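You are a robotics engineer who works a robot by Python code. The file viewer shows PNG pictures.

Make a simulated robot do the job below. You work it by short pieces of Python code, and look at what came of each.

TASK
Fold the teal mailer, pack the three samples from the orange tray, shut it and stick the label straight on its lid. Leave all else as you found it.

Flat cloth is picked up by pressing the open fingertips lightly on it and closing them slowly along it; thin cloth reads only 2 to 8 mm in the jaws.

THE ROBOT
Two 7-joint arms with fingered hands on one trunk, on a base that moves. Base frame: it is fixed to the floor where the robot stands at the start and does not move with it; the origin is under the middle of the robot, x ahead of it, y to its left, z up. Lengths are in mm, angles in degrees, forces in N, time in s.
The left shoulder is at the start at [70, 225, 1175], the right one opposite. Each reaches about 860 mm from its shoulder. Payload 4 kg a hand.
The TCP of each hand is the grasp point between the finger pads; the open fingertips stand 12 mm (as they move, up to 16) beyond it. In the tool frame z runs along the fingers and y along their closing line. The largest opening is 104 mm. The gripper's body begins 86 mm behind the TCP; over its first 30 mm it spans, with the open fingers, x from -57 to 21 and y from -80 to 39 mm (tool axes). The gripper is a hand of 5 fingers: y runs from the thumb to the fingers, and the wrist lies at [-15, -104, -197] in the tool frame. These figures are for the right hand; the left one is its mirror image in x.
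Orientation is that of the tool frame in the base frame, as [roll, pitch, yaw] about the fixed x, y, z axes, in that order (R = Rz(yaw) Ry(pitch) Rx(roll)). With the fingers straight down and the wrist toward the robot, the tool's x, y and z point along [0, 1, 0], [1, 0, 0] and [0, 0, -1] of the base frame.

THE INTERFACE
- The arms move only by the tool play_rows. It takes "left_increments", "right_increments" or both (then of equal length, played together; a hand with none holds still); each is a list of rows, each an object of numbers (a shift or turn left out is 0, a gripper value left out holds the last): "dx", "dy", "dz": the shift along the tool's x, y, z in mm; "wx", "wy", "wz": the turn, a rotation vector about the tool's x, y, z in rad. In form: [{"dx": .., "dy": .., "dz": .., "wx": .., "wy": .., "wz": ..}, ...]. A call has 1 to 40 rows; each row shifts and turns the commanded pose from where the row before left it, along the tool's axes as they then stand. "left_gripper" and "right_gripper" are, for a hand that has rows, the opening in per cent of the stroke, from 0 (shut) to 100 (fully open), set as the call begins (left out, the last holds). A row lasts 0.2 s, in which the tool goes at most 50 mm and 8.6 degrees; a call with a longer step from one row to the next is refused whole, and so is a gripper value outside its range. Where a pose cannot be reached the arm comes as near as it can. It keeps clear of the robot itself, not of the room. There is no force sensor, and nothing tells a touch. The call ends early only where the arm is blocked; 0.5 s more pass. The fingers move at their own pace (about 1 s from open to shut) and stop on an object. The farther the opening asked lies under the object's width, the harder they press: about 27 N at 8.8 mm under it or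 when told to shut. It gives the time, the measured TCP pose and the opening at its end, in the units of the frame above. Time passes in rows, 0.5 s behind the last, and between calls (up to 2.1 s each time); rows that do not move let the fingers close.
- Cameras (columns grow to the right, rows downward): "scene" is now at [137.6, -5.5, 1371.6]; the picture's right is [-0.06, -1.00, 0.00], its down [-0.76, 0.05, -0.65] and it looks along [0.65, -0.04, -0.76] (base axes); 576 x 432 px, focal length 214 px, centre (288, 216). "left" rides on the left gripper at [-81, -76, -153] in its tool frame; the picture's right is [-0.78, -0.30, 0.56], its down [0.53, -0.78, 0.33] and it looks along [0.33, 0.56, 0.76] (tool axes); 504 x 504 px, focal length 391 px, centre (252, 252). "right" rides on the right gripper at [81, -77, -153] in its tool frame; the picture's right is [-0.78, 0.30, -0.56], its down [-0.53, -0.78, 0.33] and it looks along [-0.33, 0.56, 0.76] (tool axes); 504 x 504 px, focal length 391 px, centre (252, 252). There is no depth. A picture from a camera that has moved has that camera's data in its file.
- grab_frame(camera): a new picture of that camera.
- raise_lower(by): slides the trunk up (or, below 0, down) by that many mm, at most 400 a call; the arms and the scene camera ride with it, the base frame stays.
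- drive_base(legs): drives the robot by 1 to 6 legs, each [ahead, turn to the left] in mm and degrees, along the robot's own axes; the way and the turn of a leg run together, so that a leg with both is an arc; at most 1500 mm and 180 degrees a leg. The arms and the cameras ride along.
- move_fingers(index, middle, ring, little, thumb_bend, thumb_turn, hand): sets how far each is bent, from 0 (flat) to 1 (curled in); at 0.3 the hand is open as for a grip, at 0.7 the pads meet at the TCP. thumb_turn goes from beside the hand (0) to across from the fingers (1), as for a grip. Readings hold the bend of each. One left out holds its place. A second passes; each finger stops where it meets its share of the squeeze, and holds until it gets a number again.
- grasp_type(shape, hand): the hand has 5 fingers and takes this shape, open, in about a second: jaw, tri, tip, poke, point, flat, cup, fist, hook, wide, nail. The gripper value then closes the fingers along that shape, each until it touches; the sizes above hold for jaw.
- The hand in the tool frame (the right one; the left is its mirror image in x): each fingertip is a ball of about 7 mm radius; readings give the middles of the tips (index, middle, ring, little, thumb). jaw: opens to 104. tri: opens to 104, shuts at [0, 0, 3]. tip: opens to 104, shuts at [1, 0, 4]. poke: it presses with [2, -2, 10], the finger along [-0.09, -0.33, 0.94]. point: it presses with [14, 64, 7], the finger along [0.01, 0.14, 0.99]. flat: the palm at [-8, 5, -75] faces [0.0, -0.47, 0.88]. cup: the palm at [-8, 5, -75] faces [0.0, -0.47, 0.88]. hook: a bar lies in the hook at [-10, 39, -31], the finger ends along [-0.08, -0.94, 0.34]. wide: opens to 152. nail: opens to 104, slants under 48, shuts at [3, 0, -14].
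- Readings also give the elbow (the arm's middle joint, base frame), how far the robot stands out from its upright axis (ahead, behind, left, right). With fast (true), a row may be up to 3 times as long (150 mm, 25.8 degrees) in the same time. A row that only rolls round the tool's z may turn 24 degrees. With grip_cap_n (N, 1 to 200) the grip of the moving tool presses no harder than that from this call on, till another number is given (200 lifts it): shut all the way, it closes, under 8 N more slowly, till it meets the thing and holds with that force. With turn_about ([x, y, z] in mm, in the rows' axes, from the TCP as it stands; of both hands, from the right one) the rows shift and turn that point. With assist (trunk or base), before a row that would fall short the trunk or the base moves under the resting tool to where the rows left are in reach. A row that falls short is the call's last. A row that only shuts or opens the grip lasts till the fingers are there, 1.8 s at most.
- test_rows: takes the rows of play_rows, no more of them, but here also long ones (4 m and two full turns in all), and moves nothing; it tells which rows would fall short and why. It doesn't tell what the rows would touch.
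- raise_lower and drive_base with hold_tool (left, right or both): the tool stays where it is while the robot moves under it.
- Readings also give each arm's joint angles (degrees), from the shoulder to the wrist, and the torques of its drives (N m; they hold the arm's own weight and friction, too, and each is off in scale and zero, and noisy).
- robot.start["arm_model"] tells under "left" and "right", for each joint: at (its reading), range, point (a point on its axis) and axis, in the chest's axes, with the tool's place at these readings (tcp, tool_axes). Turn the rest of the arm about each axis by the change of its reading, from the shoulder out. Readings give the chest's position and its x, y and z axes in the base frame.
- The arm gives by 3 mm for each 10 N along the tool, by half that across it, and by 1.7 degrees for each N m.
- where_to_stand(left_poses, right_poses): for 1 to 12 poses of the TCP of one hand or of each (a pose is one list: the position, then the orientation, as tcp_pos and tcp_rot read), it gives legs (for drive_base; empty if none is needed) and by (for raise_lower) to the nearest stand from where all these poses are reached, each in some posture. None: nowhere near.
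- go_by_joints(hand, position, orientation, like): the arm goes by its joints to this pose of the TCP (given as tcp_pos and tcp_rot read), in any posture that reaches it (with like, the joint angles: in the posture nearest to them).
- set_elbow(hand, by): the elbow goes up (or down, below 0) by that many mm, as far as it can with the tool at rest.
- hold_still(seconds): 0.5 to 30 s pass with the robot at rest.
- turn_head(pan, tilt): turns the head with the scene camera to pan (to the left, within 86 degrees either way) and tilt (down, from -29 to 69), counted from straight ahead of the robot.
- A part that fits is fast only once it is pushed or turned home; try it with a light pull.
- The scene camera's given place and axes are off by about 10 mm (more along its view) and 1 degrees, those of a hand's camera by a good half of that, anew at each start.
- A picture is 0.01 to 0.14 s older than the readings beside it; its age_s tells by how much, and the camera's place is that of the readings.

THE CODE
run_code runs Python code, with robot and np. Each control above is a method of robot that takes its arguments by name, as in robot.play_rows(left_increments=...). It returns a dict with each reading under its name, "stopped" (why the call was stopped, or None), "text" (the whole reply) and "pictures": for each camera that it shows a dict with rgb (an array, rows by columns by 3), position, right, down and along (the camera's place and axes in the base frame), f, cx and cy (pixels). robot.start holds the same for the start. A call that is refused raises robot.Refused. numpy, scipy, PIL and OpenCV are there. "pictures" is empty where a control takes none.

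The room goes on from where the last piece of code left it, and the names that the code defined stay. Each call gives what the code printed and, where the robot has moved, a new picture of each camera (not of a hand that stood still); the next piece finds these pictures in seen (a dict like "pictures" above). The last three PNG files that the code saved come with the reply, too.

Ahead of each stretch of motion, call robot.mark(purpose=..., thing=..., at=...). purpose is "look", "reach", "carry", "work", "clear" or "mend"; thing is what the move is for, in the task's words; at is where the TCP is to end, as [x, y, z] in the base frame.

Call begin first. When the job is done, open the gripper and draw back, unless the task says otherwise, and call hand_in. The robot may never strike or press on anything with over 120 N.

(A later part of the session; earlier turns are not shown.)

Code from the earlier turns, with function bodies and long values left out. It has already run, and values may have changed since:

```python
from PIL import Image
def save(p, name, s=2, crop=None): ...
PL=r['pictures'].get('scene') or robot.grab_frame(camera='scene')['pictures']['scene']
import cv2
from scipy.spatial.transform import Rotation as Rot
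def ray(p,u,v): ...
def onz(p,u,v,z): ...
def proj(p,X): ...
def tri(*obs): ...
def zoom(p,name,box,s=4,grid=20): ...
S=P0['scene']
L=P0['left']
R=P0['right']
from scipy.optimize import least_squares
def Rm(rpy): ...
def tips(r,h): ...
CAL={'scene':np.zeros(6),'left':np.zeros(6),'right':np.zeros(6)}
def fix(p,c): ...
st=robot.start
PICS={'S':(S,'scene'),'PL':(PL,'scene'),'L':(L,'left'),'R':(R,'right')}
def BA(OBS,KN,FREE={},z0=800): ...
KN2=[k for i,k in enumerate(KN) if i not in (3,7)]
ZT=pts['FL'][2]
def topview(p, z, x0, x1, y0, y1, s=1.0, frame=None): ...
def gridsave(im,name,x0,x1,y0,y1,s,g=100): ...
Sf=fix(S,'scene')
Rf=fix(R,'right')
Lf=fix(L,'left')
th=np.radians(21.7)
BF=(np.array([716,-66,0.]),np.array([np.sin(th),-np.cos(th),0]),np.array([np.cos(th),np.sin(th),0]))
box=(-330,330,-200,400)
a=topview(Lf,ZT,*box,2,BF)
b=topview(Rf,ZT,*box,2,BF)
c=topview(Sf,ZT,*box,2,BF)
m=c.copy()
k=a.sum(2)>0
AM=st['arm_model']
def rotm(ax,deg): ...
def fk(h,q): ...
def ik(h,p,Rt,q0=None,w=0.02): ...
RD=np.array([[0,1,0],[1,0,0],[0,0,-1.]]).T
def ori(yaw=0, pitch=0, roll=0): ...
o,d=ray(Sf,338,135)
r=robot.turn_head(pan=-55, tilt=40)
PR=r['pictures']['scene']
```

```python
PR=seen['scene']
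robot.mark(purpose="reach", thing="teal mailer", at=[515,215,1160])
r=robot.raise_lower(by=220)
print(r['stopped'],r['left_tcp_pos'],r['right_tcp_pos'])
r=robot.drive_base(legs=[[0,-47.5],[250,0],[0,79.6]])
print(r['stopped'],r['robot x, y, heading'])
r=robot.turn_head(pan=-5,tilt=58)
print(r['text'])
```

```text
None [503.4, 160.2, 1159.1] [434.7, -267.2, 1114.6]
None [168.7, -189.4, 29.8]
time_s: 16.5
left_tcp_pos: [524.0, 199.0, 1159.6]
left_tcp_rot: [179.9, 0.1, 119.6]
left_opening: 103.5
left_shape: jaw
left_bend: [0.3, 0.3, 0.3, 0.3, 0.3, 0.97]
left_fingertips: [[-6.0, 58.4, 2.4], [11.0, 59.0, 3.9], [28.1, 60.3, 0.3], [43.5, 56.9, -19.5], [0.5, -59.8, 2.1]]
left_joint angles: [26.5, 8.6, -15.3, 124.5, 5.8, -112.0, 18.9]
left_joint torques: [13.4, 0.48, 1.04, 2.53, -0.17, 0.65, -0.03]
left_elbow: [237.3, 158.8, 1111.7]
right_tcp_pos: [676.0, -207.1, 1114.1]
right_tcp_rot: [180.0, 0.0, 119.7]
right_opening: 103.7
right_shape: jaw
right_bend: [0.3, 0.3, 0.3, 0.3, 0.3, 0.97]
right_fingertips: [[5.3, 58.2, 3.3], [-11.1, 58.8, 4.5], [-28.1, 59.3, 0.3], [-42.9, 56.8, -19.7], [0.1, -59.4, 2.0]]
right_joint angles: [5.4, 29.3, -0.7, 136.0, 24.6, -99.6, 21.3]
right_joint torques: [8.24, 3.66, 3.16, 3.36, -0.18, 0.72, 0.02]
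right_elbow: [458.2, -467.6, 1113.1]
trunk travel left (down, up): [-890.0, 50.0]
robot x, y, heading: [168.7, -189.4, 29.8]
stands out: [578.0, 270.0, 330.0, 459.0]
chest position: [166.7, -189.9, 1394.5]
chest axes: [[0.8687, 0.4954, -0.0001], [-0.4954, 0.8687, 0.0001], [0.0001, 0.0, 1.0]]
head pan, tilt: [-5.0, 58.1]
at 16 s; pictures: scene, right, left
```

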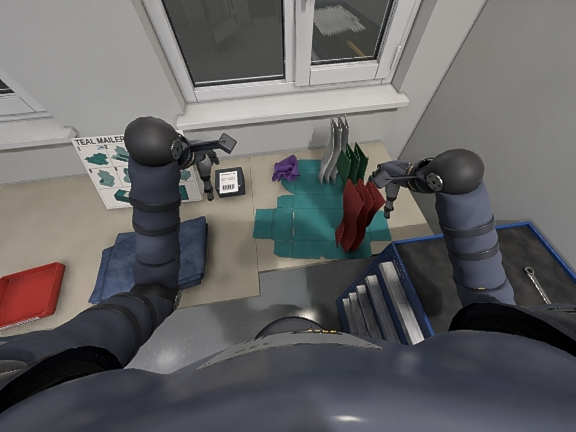

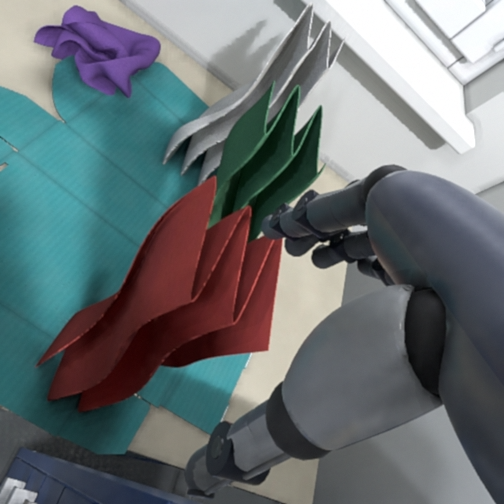

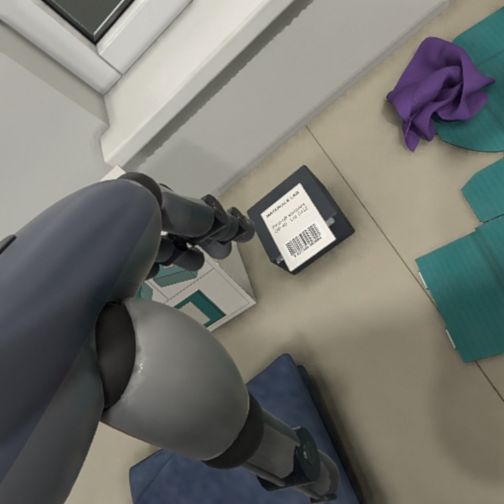

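```python
from scipy.ndimage import map_coordinates
S2,L2,R2=seen['scene'],seen['left'],seen['right']; r2=r
# outline segments in blank frame, teal on the left of direction p0->p1 is not assumed: give inward normal sign by an inside point
SEG={}
def addseg(n,p0,p1,inside):
    SEG[n]=(np.array(p0,float),np.array(p1,float),np.array(inside,float))
for sg,nm in ((-1,'L'),(1,'R')):
    addseg('end'+nm,(sg*274.5,-18),(sg*274.5,18),(-sg,0))
    addseg('innF'+nm,(sg*205,-72.5),(sg*268,-70.7),(0,1))
    addseg('innB'+nm,(sg*205,72.5),(sg*268,70.7),(0,-1))
    addseg('earF'+nm,(sg*186,-128),(sg*186,-86),(-sg,0))
    addseg('earB'+nm,(sg*186,86),(sg*186,128),(-sg,0))
    addseg('earFt'+nm,(sg*120,-150),(sg*158,-147),(0,1))
    addseg('earBt'+nm,(sg*135,150),(sg*158,148),(0,-1))
    addseg('front'+nm,(sg*16,-151),(sg*110,-151),(0,1))
    addseg('wing'+nm,(sg*175,228),(sg*175,270),(-sg,0))
addseg('tuck',(-80,379),(80,379),(0,-1))
def chroma(p):
    a=np.asarray(p['rgb']).astype(np.float32); return a[...,1]-a[...,0], a
def blank2w(pose,uv,z):
    c,s_=np.cos(np.radians(pose[2])),np.sin(np.radians(pose[2])); uv=np.atleast_2d(uv)
    return np.stack([pose[0]+uv[:,0]*s_+uv[:,1]*c,pose[1]-uv[:,0]*c+uv[:,1]*s_,np.full(len(uv),z)],1)
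def w2blank(pose,X):
    c,s_=np.cos(np.radians(pose[2])),np.sin(np.radians(pose[2])); X=np.atleast_2d(X);dx=X[:,0]-pose[0];dy=X[:,1]-pose[1]
    return np.stack([dx*s_-dy*c,dx*c+dy*s_],1)
def samp(a,uv): return map_coordinates(a,[uv[...,1]-.5,uv[...,0]-.5],order=1,mode='constant',cval=np.nan)
def findedges(p,pose,z,rng=7,SEG=SEG):
    ch,a=chroma(p); out=[]
    for n,(p0,p1,ins) in SEG.items():
        N=max(3,int(np.linalg.norm(p1-p0)/6))
        for t in np.linspace(0,1,N):
            c=p0+(p1-p0)*t; X=blank2w(pose,[c,c+ins,c+(p1-p0)/np.linalg.norm(p1-p0)],z)
            if ((X-p['position'])@p['along']).min()<50: continue
            uv=proj(p,X); tg=uv[2]-uv[0]; sc=np.linalg.norm(uv[1]-uv[0]); nn=np.array([-tg[1],tg[0]]);nn/=np.linalg.norm(nn)
            if nn@(uv[1]-uv[0])<0: nn=-nn
            m=max(3.5,rng*abs(nn@(uv[1]-uv[0]))); ts=np.arange(-m,m+.01,.25); q=uv[0]+ts[:,None]*nn
            v=samp(ch,q)
            if np.isnan(v).any(): continue
            col=np.array([samp(a[...,k],q[:3]).mean() for k in range(3)])
            hi=v[-3:].mean();lo=v[:3].mean()
            if hi<35 or lo>6 or lo<-25 or col[0]<110 or col[0]-col[2]<8: continue
            k=np.where((v[:-1]<(hi+lo)/2)&(v[1:]>=(hi+lo)/2))[0]
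            if len(k)!=1: continue
            k=k[0]; tt=ts[k]+.25*((hi+lo)/2-v[k])/(v[k+1]-v[k]); out.append((n,uv[0]+tt*nn))
    return out
def onzv(p,uv,z):
    d=np.array(p['along'])+np.outer((uv[:,0]-p['cx'])/p['f'],p['right'])+np.outer((uv[:,1]-p['cy'])/p['f'],p['down'])
    return p['position']+d*((z-p['position'][2])/d[:,2])[:,None]
PICS.update({'PR':(PR,'scene'),'S2':(S2,'scene'),'L2':(L2,'left'),'R2':(R2,'right')})
pose=np.array([716,-66,21.7])
b=(-330,330,-200,400)
ims=[topview(fix(*PICS[k]),ZT,*b,1,BF) for k in ('PR','S2','L2','R2')]
Image.fromarray(np.vstack([np.hstack(ims[:2]),np.hstack(ims[2:])])).save('a.png')
for k in PICS: print(k,len(findedges(fix(*PICS[k]),pose,ZT,10)))
```

```text
S 99
PL 68
L 49
R 46
PR 110
S2 82
L2 42
R2 29
at 16 s; pictures: a.png
```

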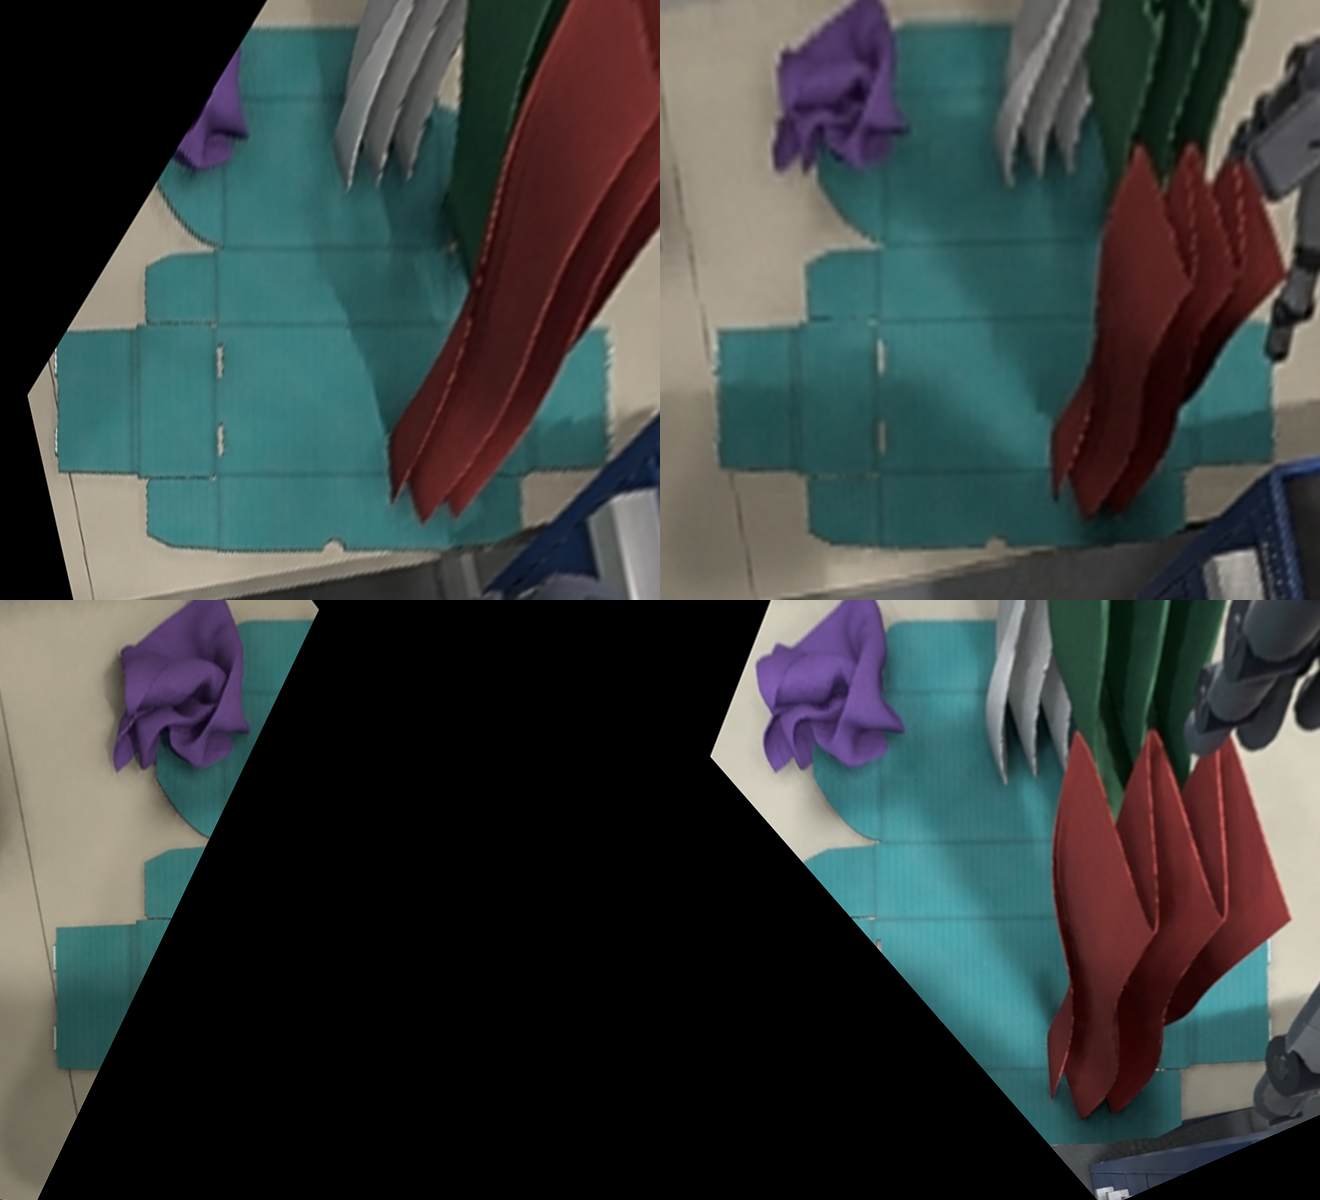

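```python
DIM0=dict(end=274.5,in0=72.5,in1=70.7,ear=186,eFt0=150,eFt1=147,eBt0=150,eBt1=148,front=151,wing=175,tuck=379)
def mkseg(D):
    G={}
    def ad(n,a,b,c): G[n]=(np.array(a,float),np.array(b,float),np.array(c,float))
    for sg,nm in ((-1,'L'),(1,'R')):
        ad('end'+nm,(sg*D['end'],-18),(sg*D['end'],18),(-sg,0))
        ad('innF'+nm,(sg*205,-D['in0']),(sg*266,-D['in1']),(0,1))
        ad('innB'+nm,(sg*205,D['in0']),(sg*266,D['in1']),(0,-1))
        ad('earF'+nm,(sg*D['ear'],-128),(sg*D['ear'],-86),(-sg,0))
        ad('earB'+nm,(sg*D['ear'],86),(sg*D['ear'],128),(-sg,0))
        ad('earFt'+nm,(sg*120,-D['eFt0']),(sg*158,-D['eFt1']),(0,1))
        ad('earBt'+nm,(sg*135,D['eBt0']),(sg*158,D['eBt1']),(0,-1))
        ad('front'+nm,(sg*16,-D['front']),(sg*110,-D['front']),(0,1))
        ad('wing'+nm,(sg*D['wing'],228),(sg*D['wing'],270),(-sg,0))
    ad('tuck',(-80,D['tuck']),(80,D['tuck']),(0,-1))
    return G
def edgeBA(groups,poses,D,z,rng=7,zsig=10,zp=None,sig=0.6):
    # groups: list of list of pic keys, one blank pose for each group
    E={k:findedges(fix(*PICS[k]),poses[g],z,rng,mkseg(D)) for g,ks in enumerate(groups) for k in ks}
    dn=list(D); keys=[k for ks in groups for k in ks]
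    x0=np.concatenate([CAL['scene'],CAL['left'],CAL['right'],[z],[D[n] for n in dn],np.ravel(poses),np.zeros(6*len(keys))])
    b=19+len(dn); b2=b+3*len(groups)
    def res(x):
        cal={'scene':x[0:6],'left':x[6:12],'right':x[12:18]};z_=x[18];G=mkseg(dict(zip(dn,x[19:b])))
        o=[x[0:3]/10,x[3:6]/1,x[6:9]/6,x[9:12]/.6,x[12:15]/6,x[15:18]/.6,[(z_-(zp or z))/zsig],(x[19:b]-x0[19:b])/8]
        j=0
        for g,ks in enumerate(groups):
            for k in ks:
                dj=x[b2+6*j:b2+6*j+6];j+=1; o.append(dj/np.array([.5,.5,.5,.08,.08,.08]))
                p=fix(PICS[k][0],cal[PICS[k][1]]+dj)
                if not E[k]: continue
                ns=[e[0] for e in E[k]];uv=np.array([e[1] for e in E[k]])
                a=proj(p,blank2w(x[b+3*g:b+3*g+3],np.array([G[n][0] for n in ns]),z_));c=proj(p,blank2w(x[b+3*g:b+3*g+3],np.array([G[n][1] for n in ns]),z_))
                t=c-a;t/=np.linalg.norm(t,axis=1)[:,None]
                o.append((t[:,0]*(uv-a)[:,1]-t[:,1]*(uv-a)[:,0])/sig)
        for k,X,uv in KN2: o.append((proj(fix(PICS[k][0],cal[PICS[k][1]]),X)-uv)/(1.5 if PICS[k][1]=='scene' else 3))
        return np.concatenate(o)
    s=least_squares(res,x0,loss='soft_l1');x=s.x;cov=np.linalg.inv(s.jac.T@s.jac);sd=np.sqrt(np.diag(cov))
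    print('cal',x[:18].reshape(3,6).round(2),'sd',sd[:18].round(1),'z',x[18].round(1),'+-',sd[18].round(1),'rms',np.sqrt((s.fun**2).mean()).round(2),{k:len(v) for k,v in E.items()})
    D2=dict(zip(dn,x[19:b].round(1)));print(D2,x[b:b2].round(2),sd[b:b2].round(2))
    return {'scene':x[0:6],'left':x[6:12],'right':x[12:18]},x[18],D2,x[b:b2].reshape(-1,3)
cal,z,D,ps=edgeBA([list(PICS)],[pose],DIM0,ZT,10)
CAL.update(cal)
cal,z,D,ps=edgeBA([list(PICS)],ps,D,z,5)
CAL.update(cal);ZT=z;pose=ps[0]
```

```text
cal [[-4.13 10.57  2.26 -0.44 -0.44  1.03]
 [-8.32 -4.05  9.58 -0.56  0.2  -0.12]
 [-3.45 -0.65  7.04  0.09  0.49  0.32]] sd [0.8 1.5 1.4 0.1 0.1 0.1 1.2 1.  2.2 0.2 0.2 0.2 1.3 1.  2.4 0.2 0.2 0.1] z 783.5 +- 2.4 rms 0.28 {'S': 100, 'PL': 68, 'L': 49, 'R': 46, 'PR': 109, 'S2': 82, 'L2': 42, 'R2': 29}
{'end': np.float64(279.0), 'in0': np.float64(73.3), 'in1': np.float64(70.9), 'ear': np.float64(189.3), 'eFt0': np.float64(150.9), 'eFt1': np.float64(147.7), 'eBt0': np.float64(150.6), 'eBt1': np.float64(148.8), 'front': np.float64(152.6), 'wing': np.float64(177.0), 'tuck': np.float64(378.8)} [725.15 -66.37  22.49] [1.96 1.11 0.13]
cal [[-4.   10.72  2.5  -0.44 -0.45  1.04]
 [-8.41 -4.08 10.35 -0.57  0.23 -0.16]
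 [-3.2  -0.62  7.71  0.1   0.47  0.25]] sd [0.8 1.5 1.4 0.1 0.1 0.1 1.2 1.  2.2 0.2 0.2 0.2 1.3 1.  2.2 0.2 0.2 0.1] z 782.6 +- 2.3 rms 0.25 {'S': 105, 'PL': 68, 'L': 49, 'R': 47, 'PR': 110, 'S2': 83, 'L2': 34, 'R2': 39}
{'end': np.float64(279.3), 'in0': np.float64(73.3), 'in1': np.float64(70.9), 'ear': np.float64(189.6), 'eFt0': np.float64(151.1), 'eFt1': np.float64(147.9), 'eBt0': np.float64(150.5), 'eBt1': np.float64(148.9), 'front': np.float64(152.8), 'wing': np.float64(176.2), 'tuck': np.float64(379.0)} [725.87 -66.41  22.51] [1.94 1.1  0.13]
at 16 s; pictures: none, as the robot has not moved
```

```python
Sf=fix(S,'scene');PLf=fix(PL,'scene');PRf=fix(PR,'scene');S2f=fix(S2,'scene');L2f=fix(L2,'left');R2f=fix(R2,'right');Lf=fix(L,'left');Rf=fix(R,'right')
Z0=ZT-2
e1=onz(Rf,0,89,Z0);e2=onz(Rf,150,122,Z0);e3=onz(Sf,257.6,265.4,Z0);e4=onz(PLf,418,356.2,Z0);e5=onz(Rf,290,154.5,Z0)
print(e1,e2,e3,e4,e5)
print(np.degrees(np.arctan2(*(e4-e5)[[1,0]]))-90, np.degrees(np.arctan2(*(onz(L2f,504,402,Z0)-onz(L2f,308,127,Z0))[[1,0]]))+180)
PHI=32.4
def RF(phi=PHI):
    t=np.radians(phi);return (np.zeros(3),np.array([np.sin(t),-np.cos(t),0]),np.array([np.cos(t),np.sin(t),0]))
EU,EV=RF()[1:];EZ=np.array([0,0,1.])
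def W(u,v,z): return EU*u+EV*v+EZ*z      # room: u to the right along the bench, v toward the wall
def Rm_(X): X=np.asarray(X,float); return np.stack([X@EU,X@EV,X[...,2]],-1)
print(Rm_(np.array([e1,e2,e3,e4,e5,[*pose[:2],ZT],[168.7,-189.4,0]])).round(1))
b=(-200,800,280,1060)
m=topview(S2f,Z0,*b,1.4,RF()); a=topview(L2f,Z0,*b,1.4,RF()); k=a.sum(2)>0; m[k]=a[k]
gridsave(m,'a.png',*b,1.4,50)
zoom(L2,'b.png',(230,150,380,290),7,20)
```

```text
[545.48465658 -85.62277909 780.5610103 ] [ 603.78211417 -173.92641032  780.5610103 ] [439.23110085  78.62208715 780.5610103 ] [439.97214178  77.30086672 780.5610103 ] [ 687.93445883 -305.40551223  780.5610103 ]
32.939924842288605 32.30910333780881
[[364.6 414.7 780.6]
 [470.4 416.6 780.6]
 [169.  413.  780.6]
 [170.5 412.9 780.6]
 [626.5 417.2 780.6]
 [445.  577.3 782.6]
 [250.3  41.    0. ]]
at 16 s; pictures: a.png, b.png
```

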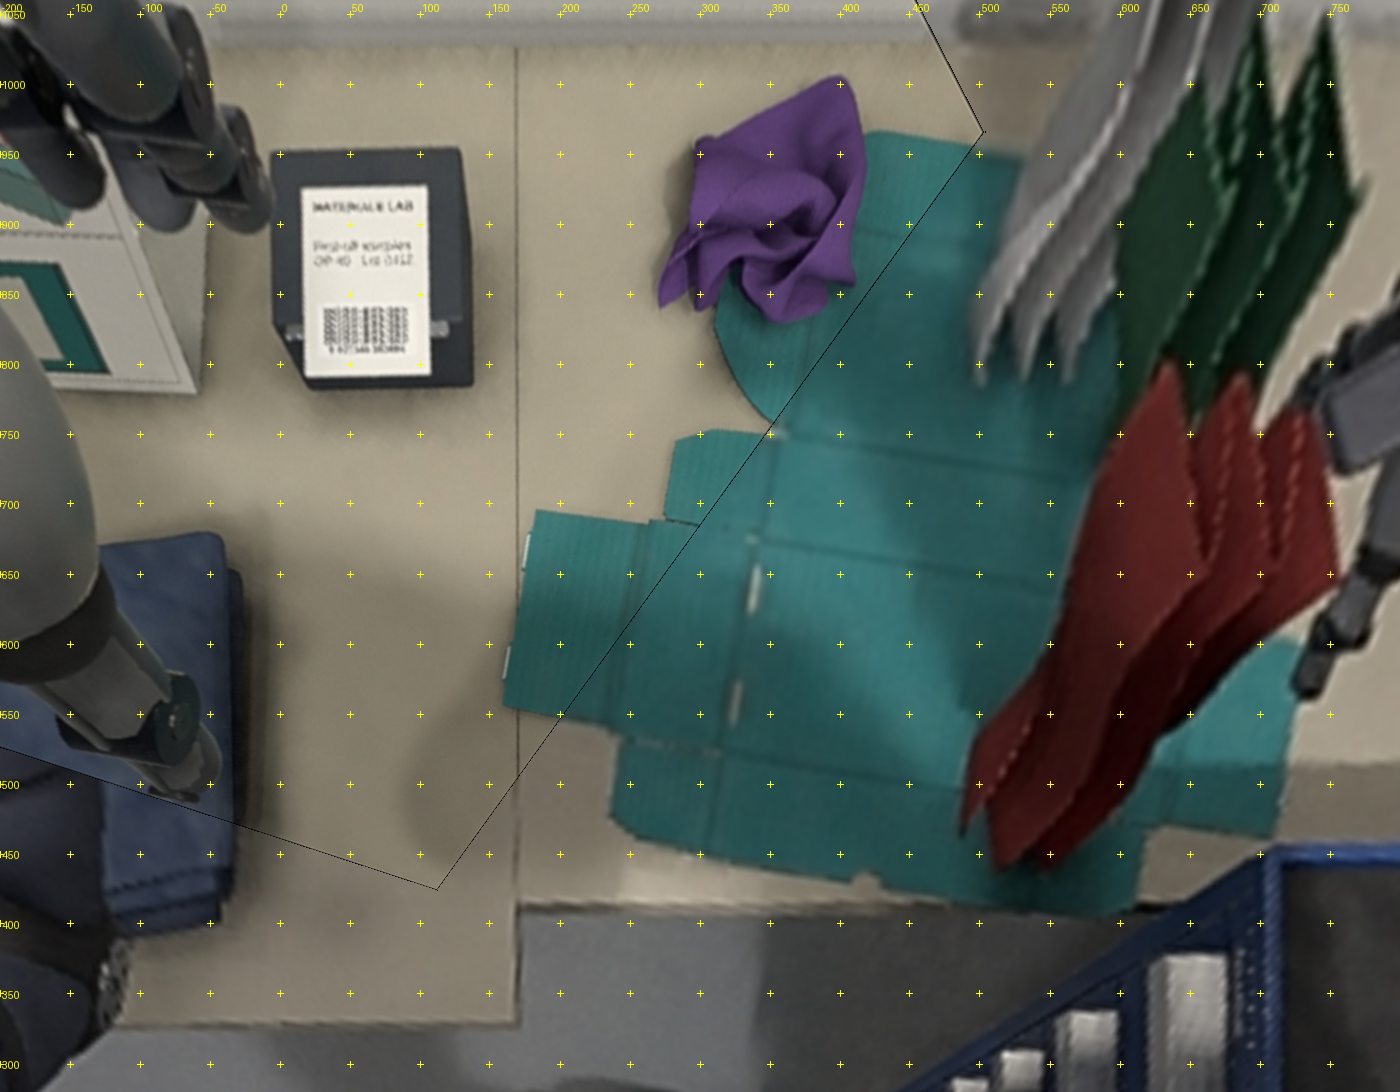

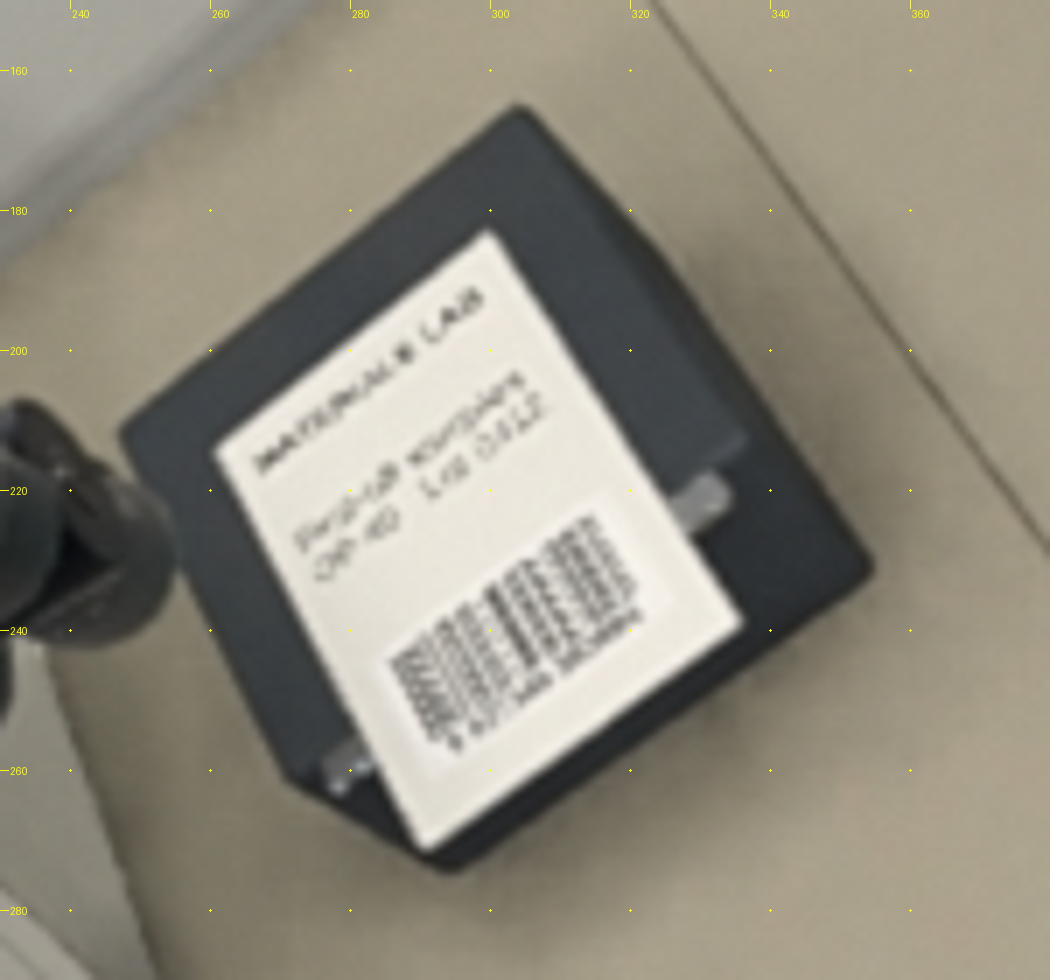

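```python
from scipy.spatial.transform import Slerp
CMD={}; LAST={}
def meas(r,h): return np.array(r[h+'_tcp_pos'],float),Rm(r[h+'_tcp_rot'])
def sync(r,hs=('left','right')):
    for h in hs: CMD[h]=meas(r,h)
    LAST['r']=r
sync(r2)
def O(yaw=0,pitch=0,roll=0): return ori(PHI+yaw,pitch,roll)   # in bench axes
def dense(h,wps,step,astep,smooth=True,start=None):
    P=[(start or CMD[h])]+list(wps); pos=[P[0][0]];rot=[P[0][1]];cost=[0]
    for (p0,R0),(p1,R1) in zip(P[:-1],P[1:]):
        rv=Rot.from_matrix(R0.T@R1).as_rotvec(); c=max(np.linalg.norm(p1-p0)/step,np.degrees(np.linalg.norm(rv))/astep,1e-3); n=max(1,int(np.ceil(c*10)))
        for i in range(1,n+1):
            pos.append(p0+(p1-p0)*i/n);rot.append(R0@Rot.from_rotvec(rv*i/n).as_matrix());cost.append(cost[-1]+c/n)
    pos=np.array(pos)
    if smooth and len(pos)>12:
        k=8 if smooth is True else smooth; k=min(k,len(pos)-2)
        ext=np.vstack([2*pos[0]-pos[k:0:-1],pos,2*pos[-1]-pos[-2:-k-2:-1]])
        pos=np.stack([np.convolve(ext[:,i],np.ones(2*k+1)/(2*k+1),'valid') for i in range(3)],1)
    return pos,Rot.from_matrix(np.array(rot)),np.array(cost)
def resample(d,n,ease=True):
    pos,rot,cost=d
    w=np.ones(n)
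    if ease and n>=4: w[0]=w[-1]=.45
    s=np.cumsum(w)/w.sum()*cost[-1]; s=np.clip(s,0,cost[-1])
    pp=np.stack([np.interp(s,cost,pos[:,i]) for i in range(3)],1); rr=Slerp(cost,rot)(s).as_matrix()
    return list(zip(pp,rr))
def torows(h,poses,start=None):
    p,Rr=start or CMD[h];rows=[]
    for q,Q in poses:
        d=Rr.T@(q-p);w=Rot.from_matrix(Rr.T@Q).as_rotvec()
        rows.append(dict(dx=float(d[0]),dy=float(d[1]),dz=float(d[2]),wx=float(w[0]),wy=float(w[1]),wz=float(w[2])));p,Rr=q,Q
    return rows
def plan(left=None,right=None,step=40,astep=7.5,smooth=True,ease=True):
    ds={h:dense(h,w,step,astep,smooth) for h,w in (('left',left),('right',right)) if w}
    c=max(d[2][-1] for d in ds.values()); n=max(1,int(np.ceil(c+(1.1 if ease and c>3 else 0))))
    return {h:resample(d,n,ease and c>3) for h,d in ds.items()}
def status(r,hs=('left','right')):
    print('t',r['time_s'],'stopped',r['stopped'],'chest z',r['chest position'][2])
    for h in hs:
        p,Rr=meas(r,h);e=Rm_(p-CMD[h][0]);ae=np.degrees(Rot.from_matrix(Rr@CMD[h][1].T).as_rotvec())
        print(' ',h,'room',Rm_(p).round(1),'err',e.round(1),'aerr',Rm_(ae).round(1),'open',r[h+'_opening'],'elbow',Rm_(r[h+'_elbow']).round(),'q',np.round(r[h+'_joint angles']).astype(int).tolist(),'tq',r[h+'_joint torques'])
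def play(P,lg=None,rg=None,test=False,quiet=False,**kw):
    n=len(next(iter(P.values())))
    if test:
        a={h+'_increments':torows(h,P[h][:40]) for h in P}; t=robot.test_rows(**a); print(n,'rows:',t['text']); return t
    for i in range(0,n,40):
        a={h+'_increments':torows(h,P[h][i:i+40]) for h in P}
        if lg is not None: a['left_gripper']=lg
        if rg is not None: a['right_gripper']=rg
        r=robot.play_rows(**a,**kw)
        for h in P: CMD[h]=P[h][i:i+40][-1]
        LAST['r']=r
        if r['stopped']: print('STOPPED',r['text'][:600]); break
    if not quiet: status(r,list(P))
    return r
def mark(purpose,thing,p): robot.mark(purpose=purpose,thing=thing,at=[float(round(x,1)) for x in p])
def Bp(u,v,w,ps=None):
    ps=pose if ps is None else ps
    return blank2w(ps,[[u,v]],ZT+w)[0]
def Bo(yaw=0,pitch=0,roll=0,ps=None):
    ps=pose if ps is None else ps
    return ori(ps[2]+yaw,pitch,roll)
oL=Bo(-75,0,10); print(Rm_(oL.T).round(2))
hovL=(Bp(-85,5,12+90),oL)
hovR=(W(395,365,985),O(0,25))
P=plan(left=[hovL],right=[(W(440,400,1110),O(0,8)),hovR])
play(P,test=True)
```

```text
[[-0.09  0.98  0.17]
 [ 1.    0.09  0.  ]
 [-0.02  0.17 -0.98]]
13 rows: right hand would fall short: row 4, 5, 6, 7, 8 (row 4: joint 4 at its end (1 is at the shoulder); short by 20.0 mm and 2.0 degrees; another posture of the arm reaches the last pose; with assist the robot looks for a place from which the rows are in reach)
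left fingertips at the last pose, as now bent (base frame): [[729.0, -35.0, 880.0], [743.0, -25.0, 882.0], [756.0, -16.0, 889.0], [763.0, -7.0, 910.0], [662.0, 61.0, 882.0]]
right fingertips at the last pose, as now bent (base frame): [[562.0, -104.0, 1007.0], [572.0, -117.0, 1007.0], [580.0, -132.0, 1011.0], [579.0, -150.0, 1027.0], [475.0, -166.0, 959.0]]
at 16 s; pictures: scene
```

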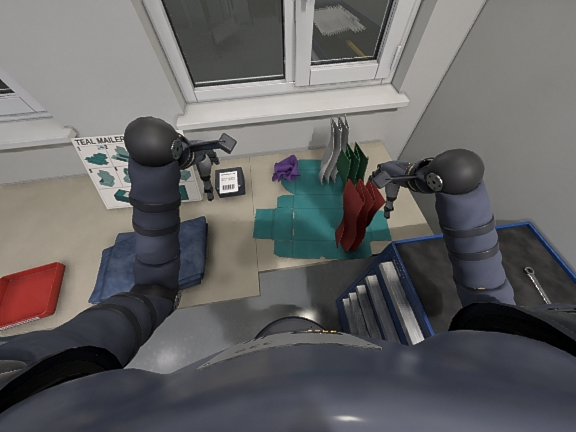

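```python
hovR=(W(392,385,950),O(0,20))
P=plan(left=[hovL],right=[(W(420,450,1108),O(0,0)),(W(392,425,1030),O(0,6)),hovR])
t=play(P,test=True)
if 'short' not in t['text']:
    mark("reach","teal mailer",Bp(-85,5,12))
    r=play(P)
    L3=r['pictures']['left'] if 'left' in r['pictures'] else robot.grab_frame(camera='left')['pictures']['left']
    R3=r['pictures']['right'] if 'right' in r['pictures'] else robot.grab_frame(camera='right')['pictures']['right']
    print(r['pictures'].keys())
```

```text
13 rows: every row is in reach
left fingertips at the last pose, as now bent (base frame): [[729.0, -35.0, 880.0], [743.0, -25.0, 882.0], [756.0, -16.0, 889.0], [763.0, -7.0, 910.0], [662.0, 61.0, 882.0]]
right fingertips at the last pose, as now bent (base frame): [[578.0, -89.0, 967.0], [589.0, -103.0, 967.0], [597.0, -118.0, 971.0], [598.0, -135.0, 988.0], [489.0, -153.0, 928.0]]
t 19.5 stopped None chest z 1393.1
  left room [362.9 597.1 885.2] err [0.8 0.3 0.6] aerr [0.1 0.1 0. ] open 103.5 elbow [  62.  339. 1152.] q [40, -1, -53, 52, 54, -49, -55] tq [17.23, -3.28, 1.96, 3.69, 0.41, 0.52, -0.03]
  right room [392.5 386.  949.8] err [ 0.5  1.  -0.2] aerr [-0.1 -0.   0.1] open 103.7 elbow [ 599.  -23. 1109.] q [-26, 25, -34, 126, -39, -50, 55] tq [1.1, 0.59, 0.96, 5.64, -0.42, 0.52, -0.04]
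dict_keys([])
at 19 s; pictures: scene, right, left
```

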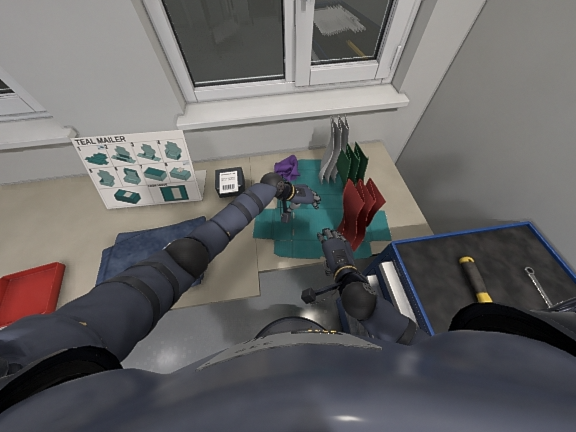

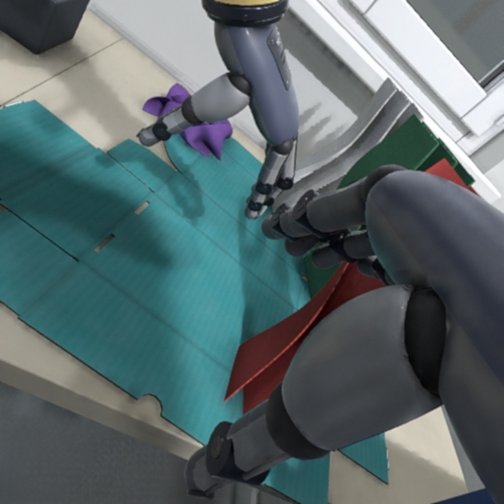

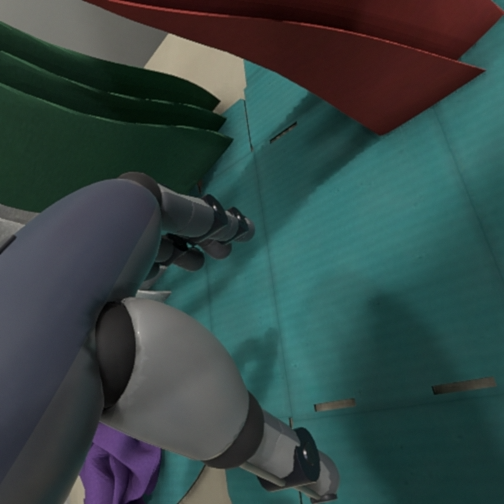

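```python
r3=r; PICS.update({'L3':(L3,'left'),'R3':(R3,'right'),'S3':(seen['scene'],'scene')})
cal,z,D,ps=edgeBA([[k for k in PICS if k not in('S3',)]],[pose],D,ZT,5)
CAL.update(cal);ZT=z;pose=ps[0]
def planeview(p,o,ea,eb,a0,a1,b0,b1,s):
    a=np.arange(a0,a1,1/s)+.5/s; b=np.arange(b1,b0,-1/s)-.5/s
    A,B=np.meshgrid(a,b); X=np.asarray(o)+A[...,None]*ea+B[...,None]*eb
    uv=proj(p,X); uv[(X-p['position'])@p['along']<=0]=-100
    return cv2.remap(np.asarray(p['rgb']),(uv[...,0]-.5).astype(np.float32),(uv[...,1]-.5).astype(np.float32),cv2.INTER_CUBIC)
pL,RL=meas(r3,'left'); R3f=fix(R3,'right');L3f=fix(L3,'left')
print((R3f['position']-pL)@RL)
gridsave(planeview(R3f,pL,RL[:,1],-RL[:,2],-120,110,-30,160,5),'a.png',-120,110,-30,160,5,10)
BF=(np.array([*pose[:2],0]),*RF(pose[2])[1:])
b=(-200,200,-160,200)
Image.fromarray(np.zeros((2,2,3),np.uint8))
m=(topview(L3f,ZT,*b,3,BF)*.5+topview(fix(L,'left'),ZT,*b,3,BF)*.5).astype(np.uint8)
gridsave(m,'b.png',*b,3,20)
```

```text
cal [[-4.03 10.76  3.02 -0.44 -0.45  0.99]
 [-8.43 -4.17 12.65 -0.53  0.33 -0.26]
 [-2.3  -0.67 11.16  0.08  0.43  0.23]] sd [0.8 1.4 1.3 0.1 0.1 0.1 1.2 0.9 1.7 0.1 0.2 0.1 1.1 0.9 1.3 0.1 0.2 0.1] z 779.9 +- 1.6 rms 0.28 {'S': 104, 'PL': 68, 'L': 49, 'R': 47, 'PR': 111, 'S2': 82, 'L2': 34, 'R2': 39, 'L3': 9, 'R3': 50}
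{'end': np.float64(280.5), 'in0': np.float64(73.5), 'in1': np.float64(71.1), 'ear': np.float64(190.5), 'eFt0': np.float64(151.5), 'eFt1': np.float64(148.4), 'eBt0': np.float64(151.1), 'eBt1': np.float64(149.4), 'front': np.float64(153.2), 'wing': np.float64(176.6), 'tuck': np.float64(380.3)} [728.41 -66.64  22.58] [1.44 0.94 0.12]
[-285.06012181  -79.75968363 -228.06730313]
at 19 s; pictures: a.png, b.png
```

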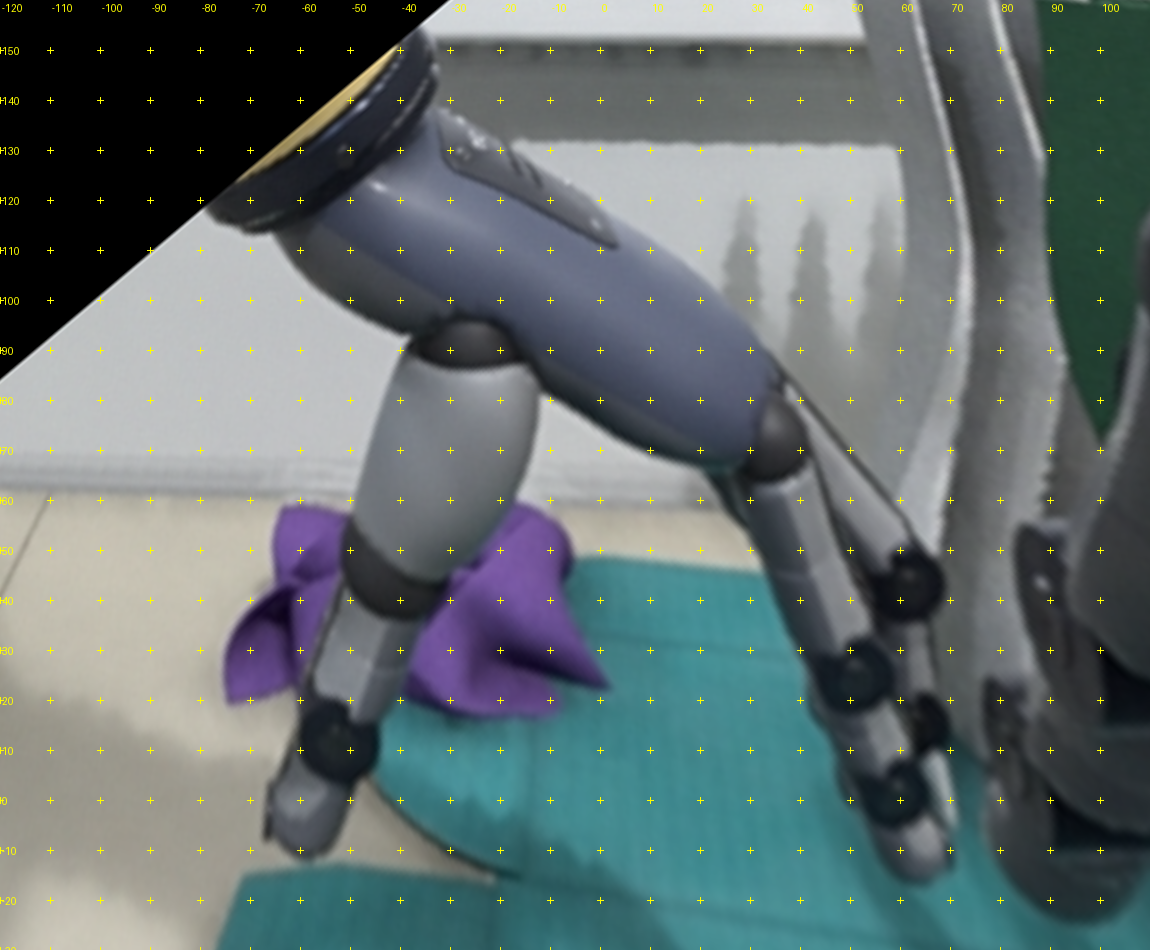

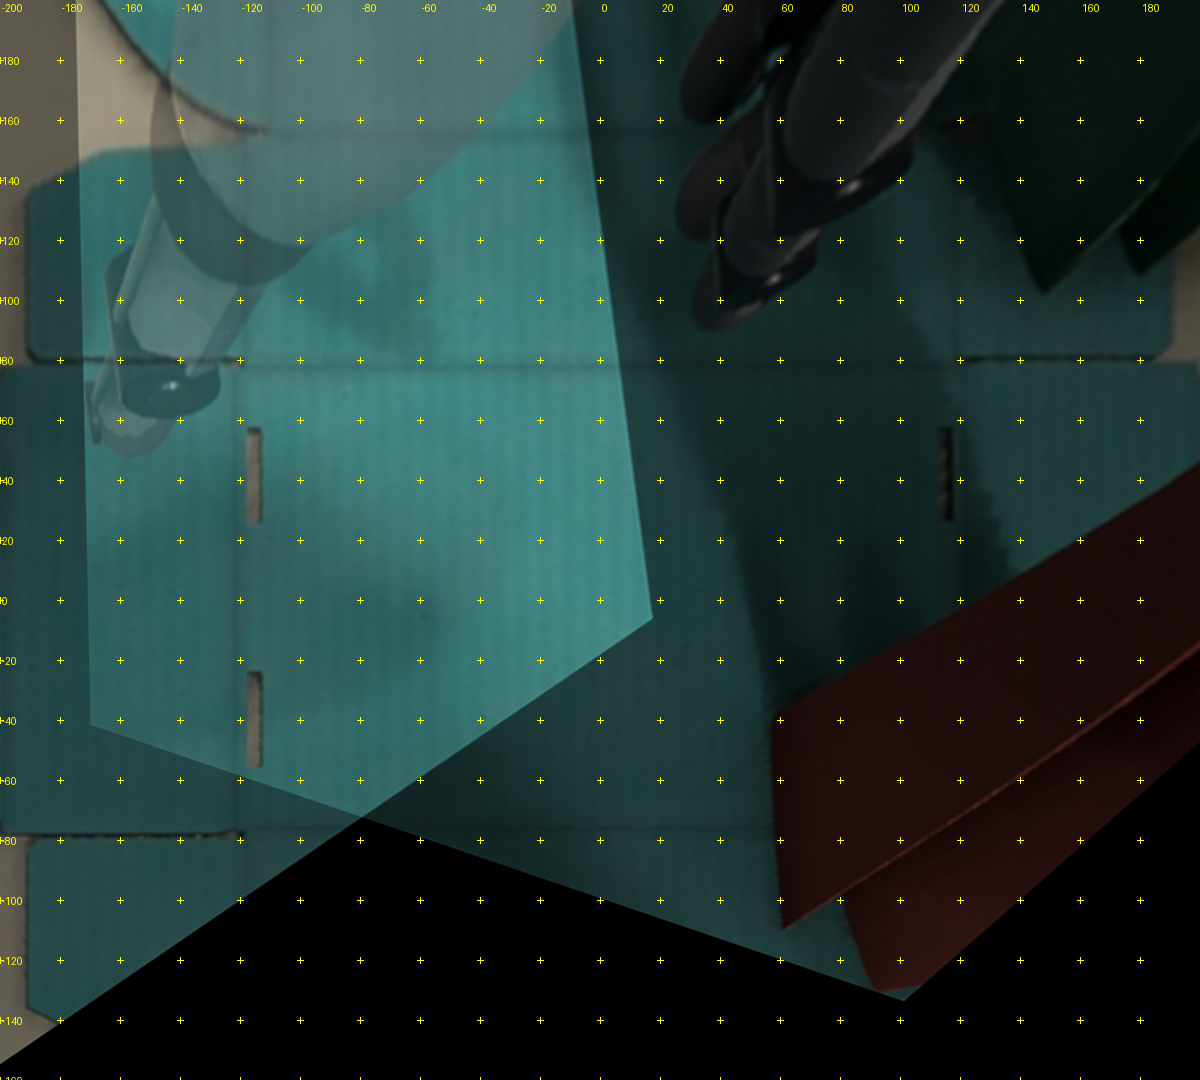

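```python
tgt=Bp(-85,5,6)
mark("reach","teal mailer",tgt)
r=robot.raise_lower(by=-62); sync(r); status(r)
r=play(plan(left=[(Bp(-85,5,16),oL),(tgt,oL)],step=10,smooth=False))
print(r['left_fingertips'], Rm_(tips(r,'left')).round(1))
```

```text
t 20.8 stopped None chest z 1332.4
  left room [363.1 594.9 824.7] err [0. 0. 0.] aerr [0. 0. 0.] open 103.5 elbow [  62.  342. 1085.] q [40, -1, -53, 52, 53, -49, -55] tq [17.14, -3.91, 2.31, 3.36, 0.54, 0.63, -0.08]
  right room [391.5 386.4 887.7] err [0. 0. 0.] aerr [0. 0. 0.] open 103.7 elbow [ 598.  -24. 1050.] q [-25, 25, -34, 126, -39, -50, 55] tq [0.73, 0.55, 1.06, 5.28, -0.57, 0.7, 0.07]
t 22.4 stopped None chest z 1333.7
  left room [364.2 600.1 791.8] err [0.6 1.3 5.9] aerr [ 0.4 -0.9  0.1] open 102.7 elbow [  73.  348. 1100.] q [43, -3, -62, 41, 67, -40, -62] tq [12.14, -1.82, 0.4, 1.23, -0.21, 0.06, -0.07]
[[-6.0, 58.4, 2.4], [11.0, 57.5, 3.4], [28.1, 60.3, 0.3], [43.5, 56.9, -19.5], [0.0, -59.5, 1.1]] [[422.9 599.9 789.3]
 [420.5 616.7 791.3]
 [421.7 633.1 797.5]
 [416.9 644.4 819.6]
 [305.  594.8 789.8]]
at 22 s; pictures: scene, right, left
```

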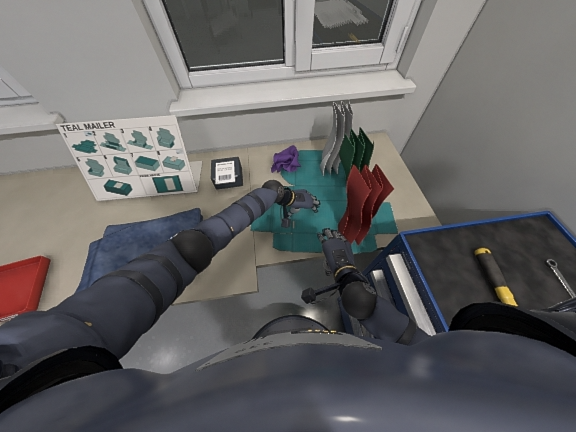

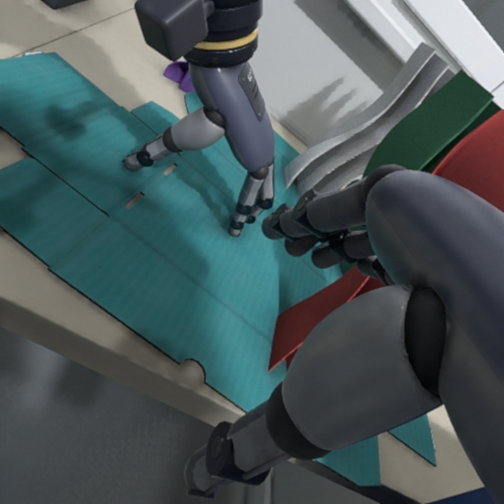

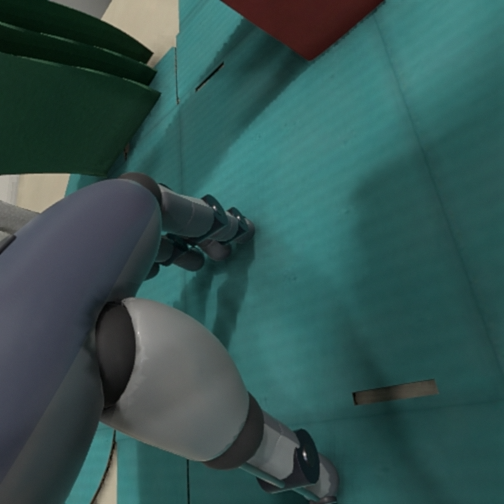

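```python
R4=seen['right'];S4=seen['scene'];L4=seen['left']
pose0=pose.copy(); pT=np.array([*W(335,533,0)[:2],PHI+.4]); c0=CMD['left']
def ride(c,p0,p1):
    Rz=rotm([0,0,1],p1[2]-p0[2]); return (Rz@(c[0]-[p0[0],p0[1],0])+[p1[0],p1[1],0],Rz@c[1])
mark("work","teal mailer",ride(c0,pose0,pT)[0])
r=play(plan(left=[ride(c0,pose0,pose0+(pT-pose0)*.22)],step=7))
R5=robot.grab_frame(camera='right')['pictures']['right'];S5=robot.grab_frame(camera='scene')['pictures']['scene']
a=np.hstack([S4['rgb'][90:280,230:420],S5['rgb'][90:280,230:420]]);Image.fromarray(a).resize((1330,665),Image.BICUBIC).save('a.png')
Image.fromarray(np.hstack([R4['rgb'],R5['rgb']])).save('b.png')
```

```text
t 24.1 stopped None chest z 1333.2
  left room [341.5 587.4 791.2] err [3.1 2.2 5.3] aerr [ 0.6 -0.7 -0. ] open 98.5 elbow [  35.  347. 1092.] q [42, 4, -67, 52, 64, -38, -52] tq [11.1, 1.03, 0.86, 0.3, -0.2, -0.74, -0.05]
at 24 s; pictures: scene, left, a.png, b.png
```

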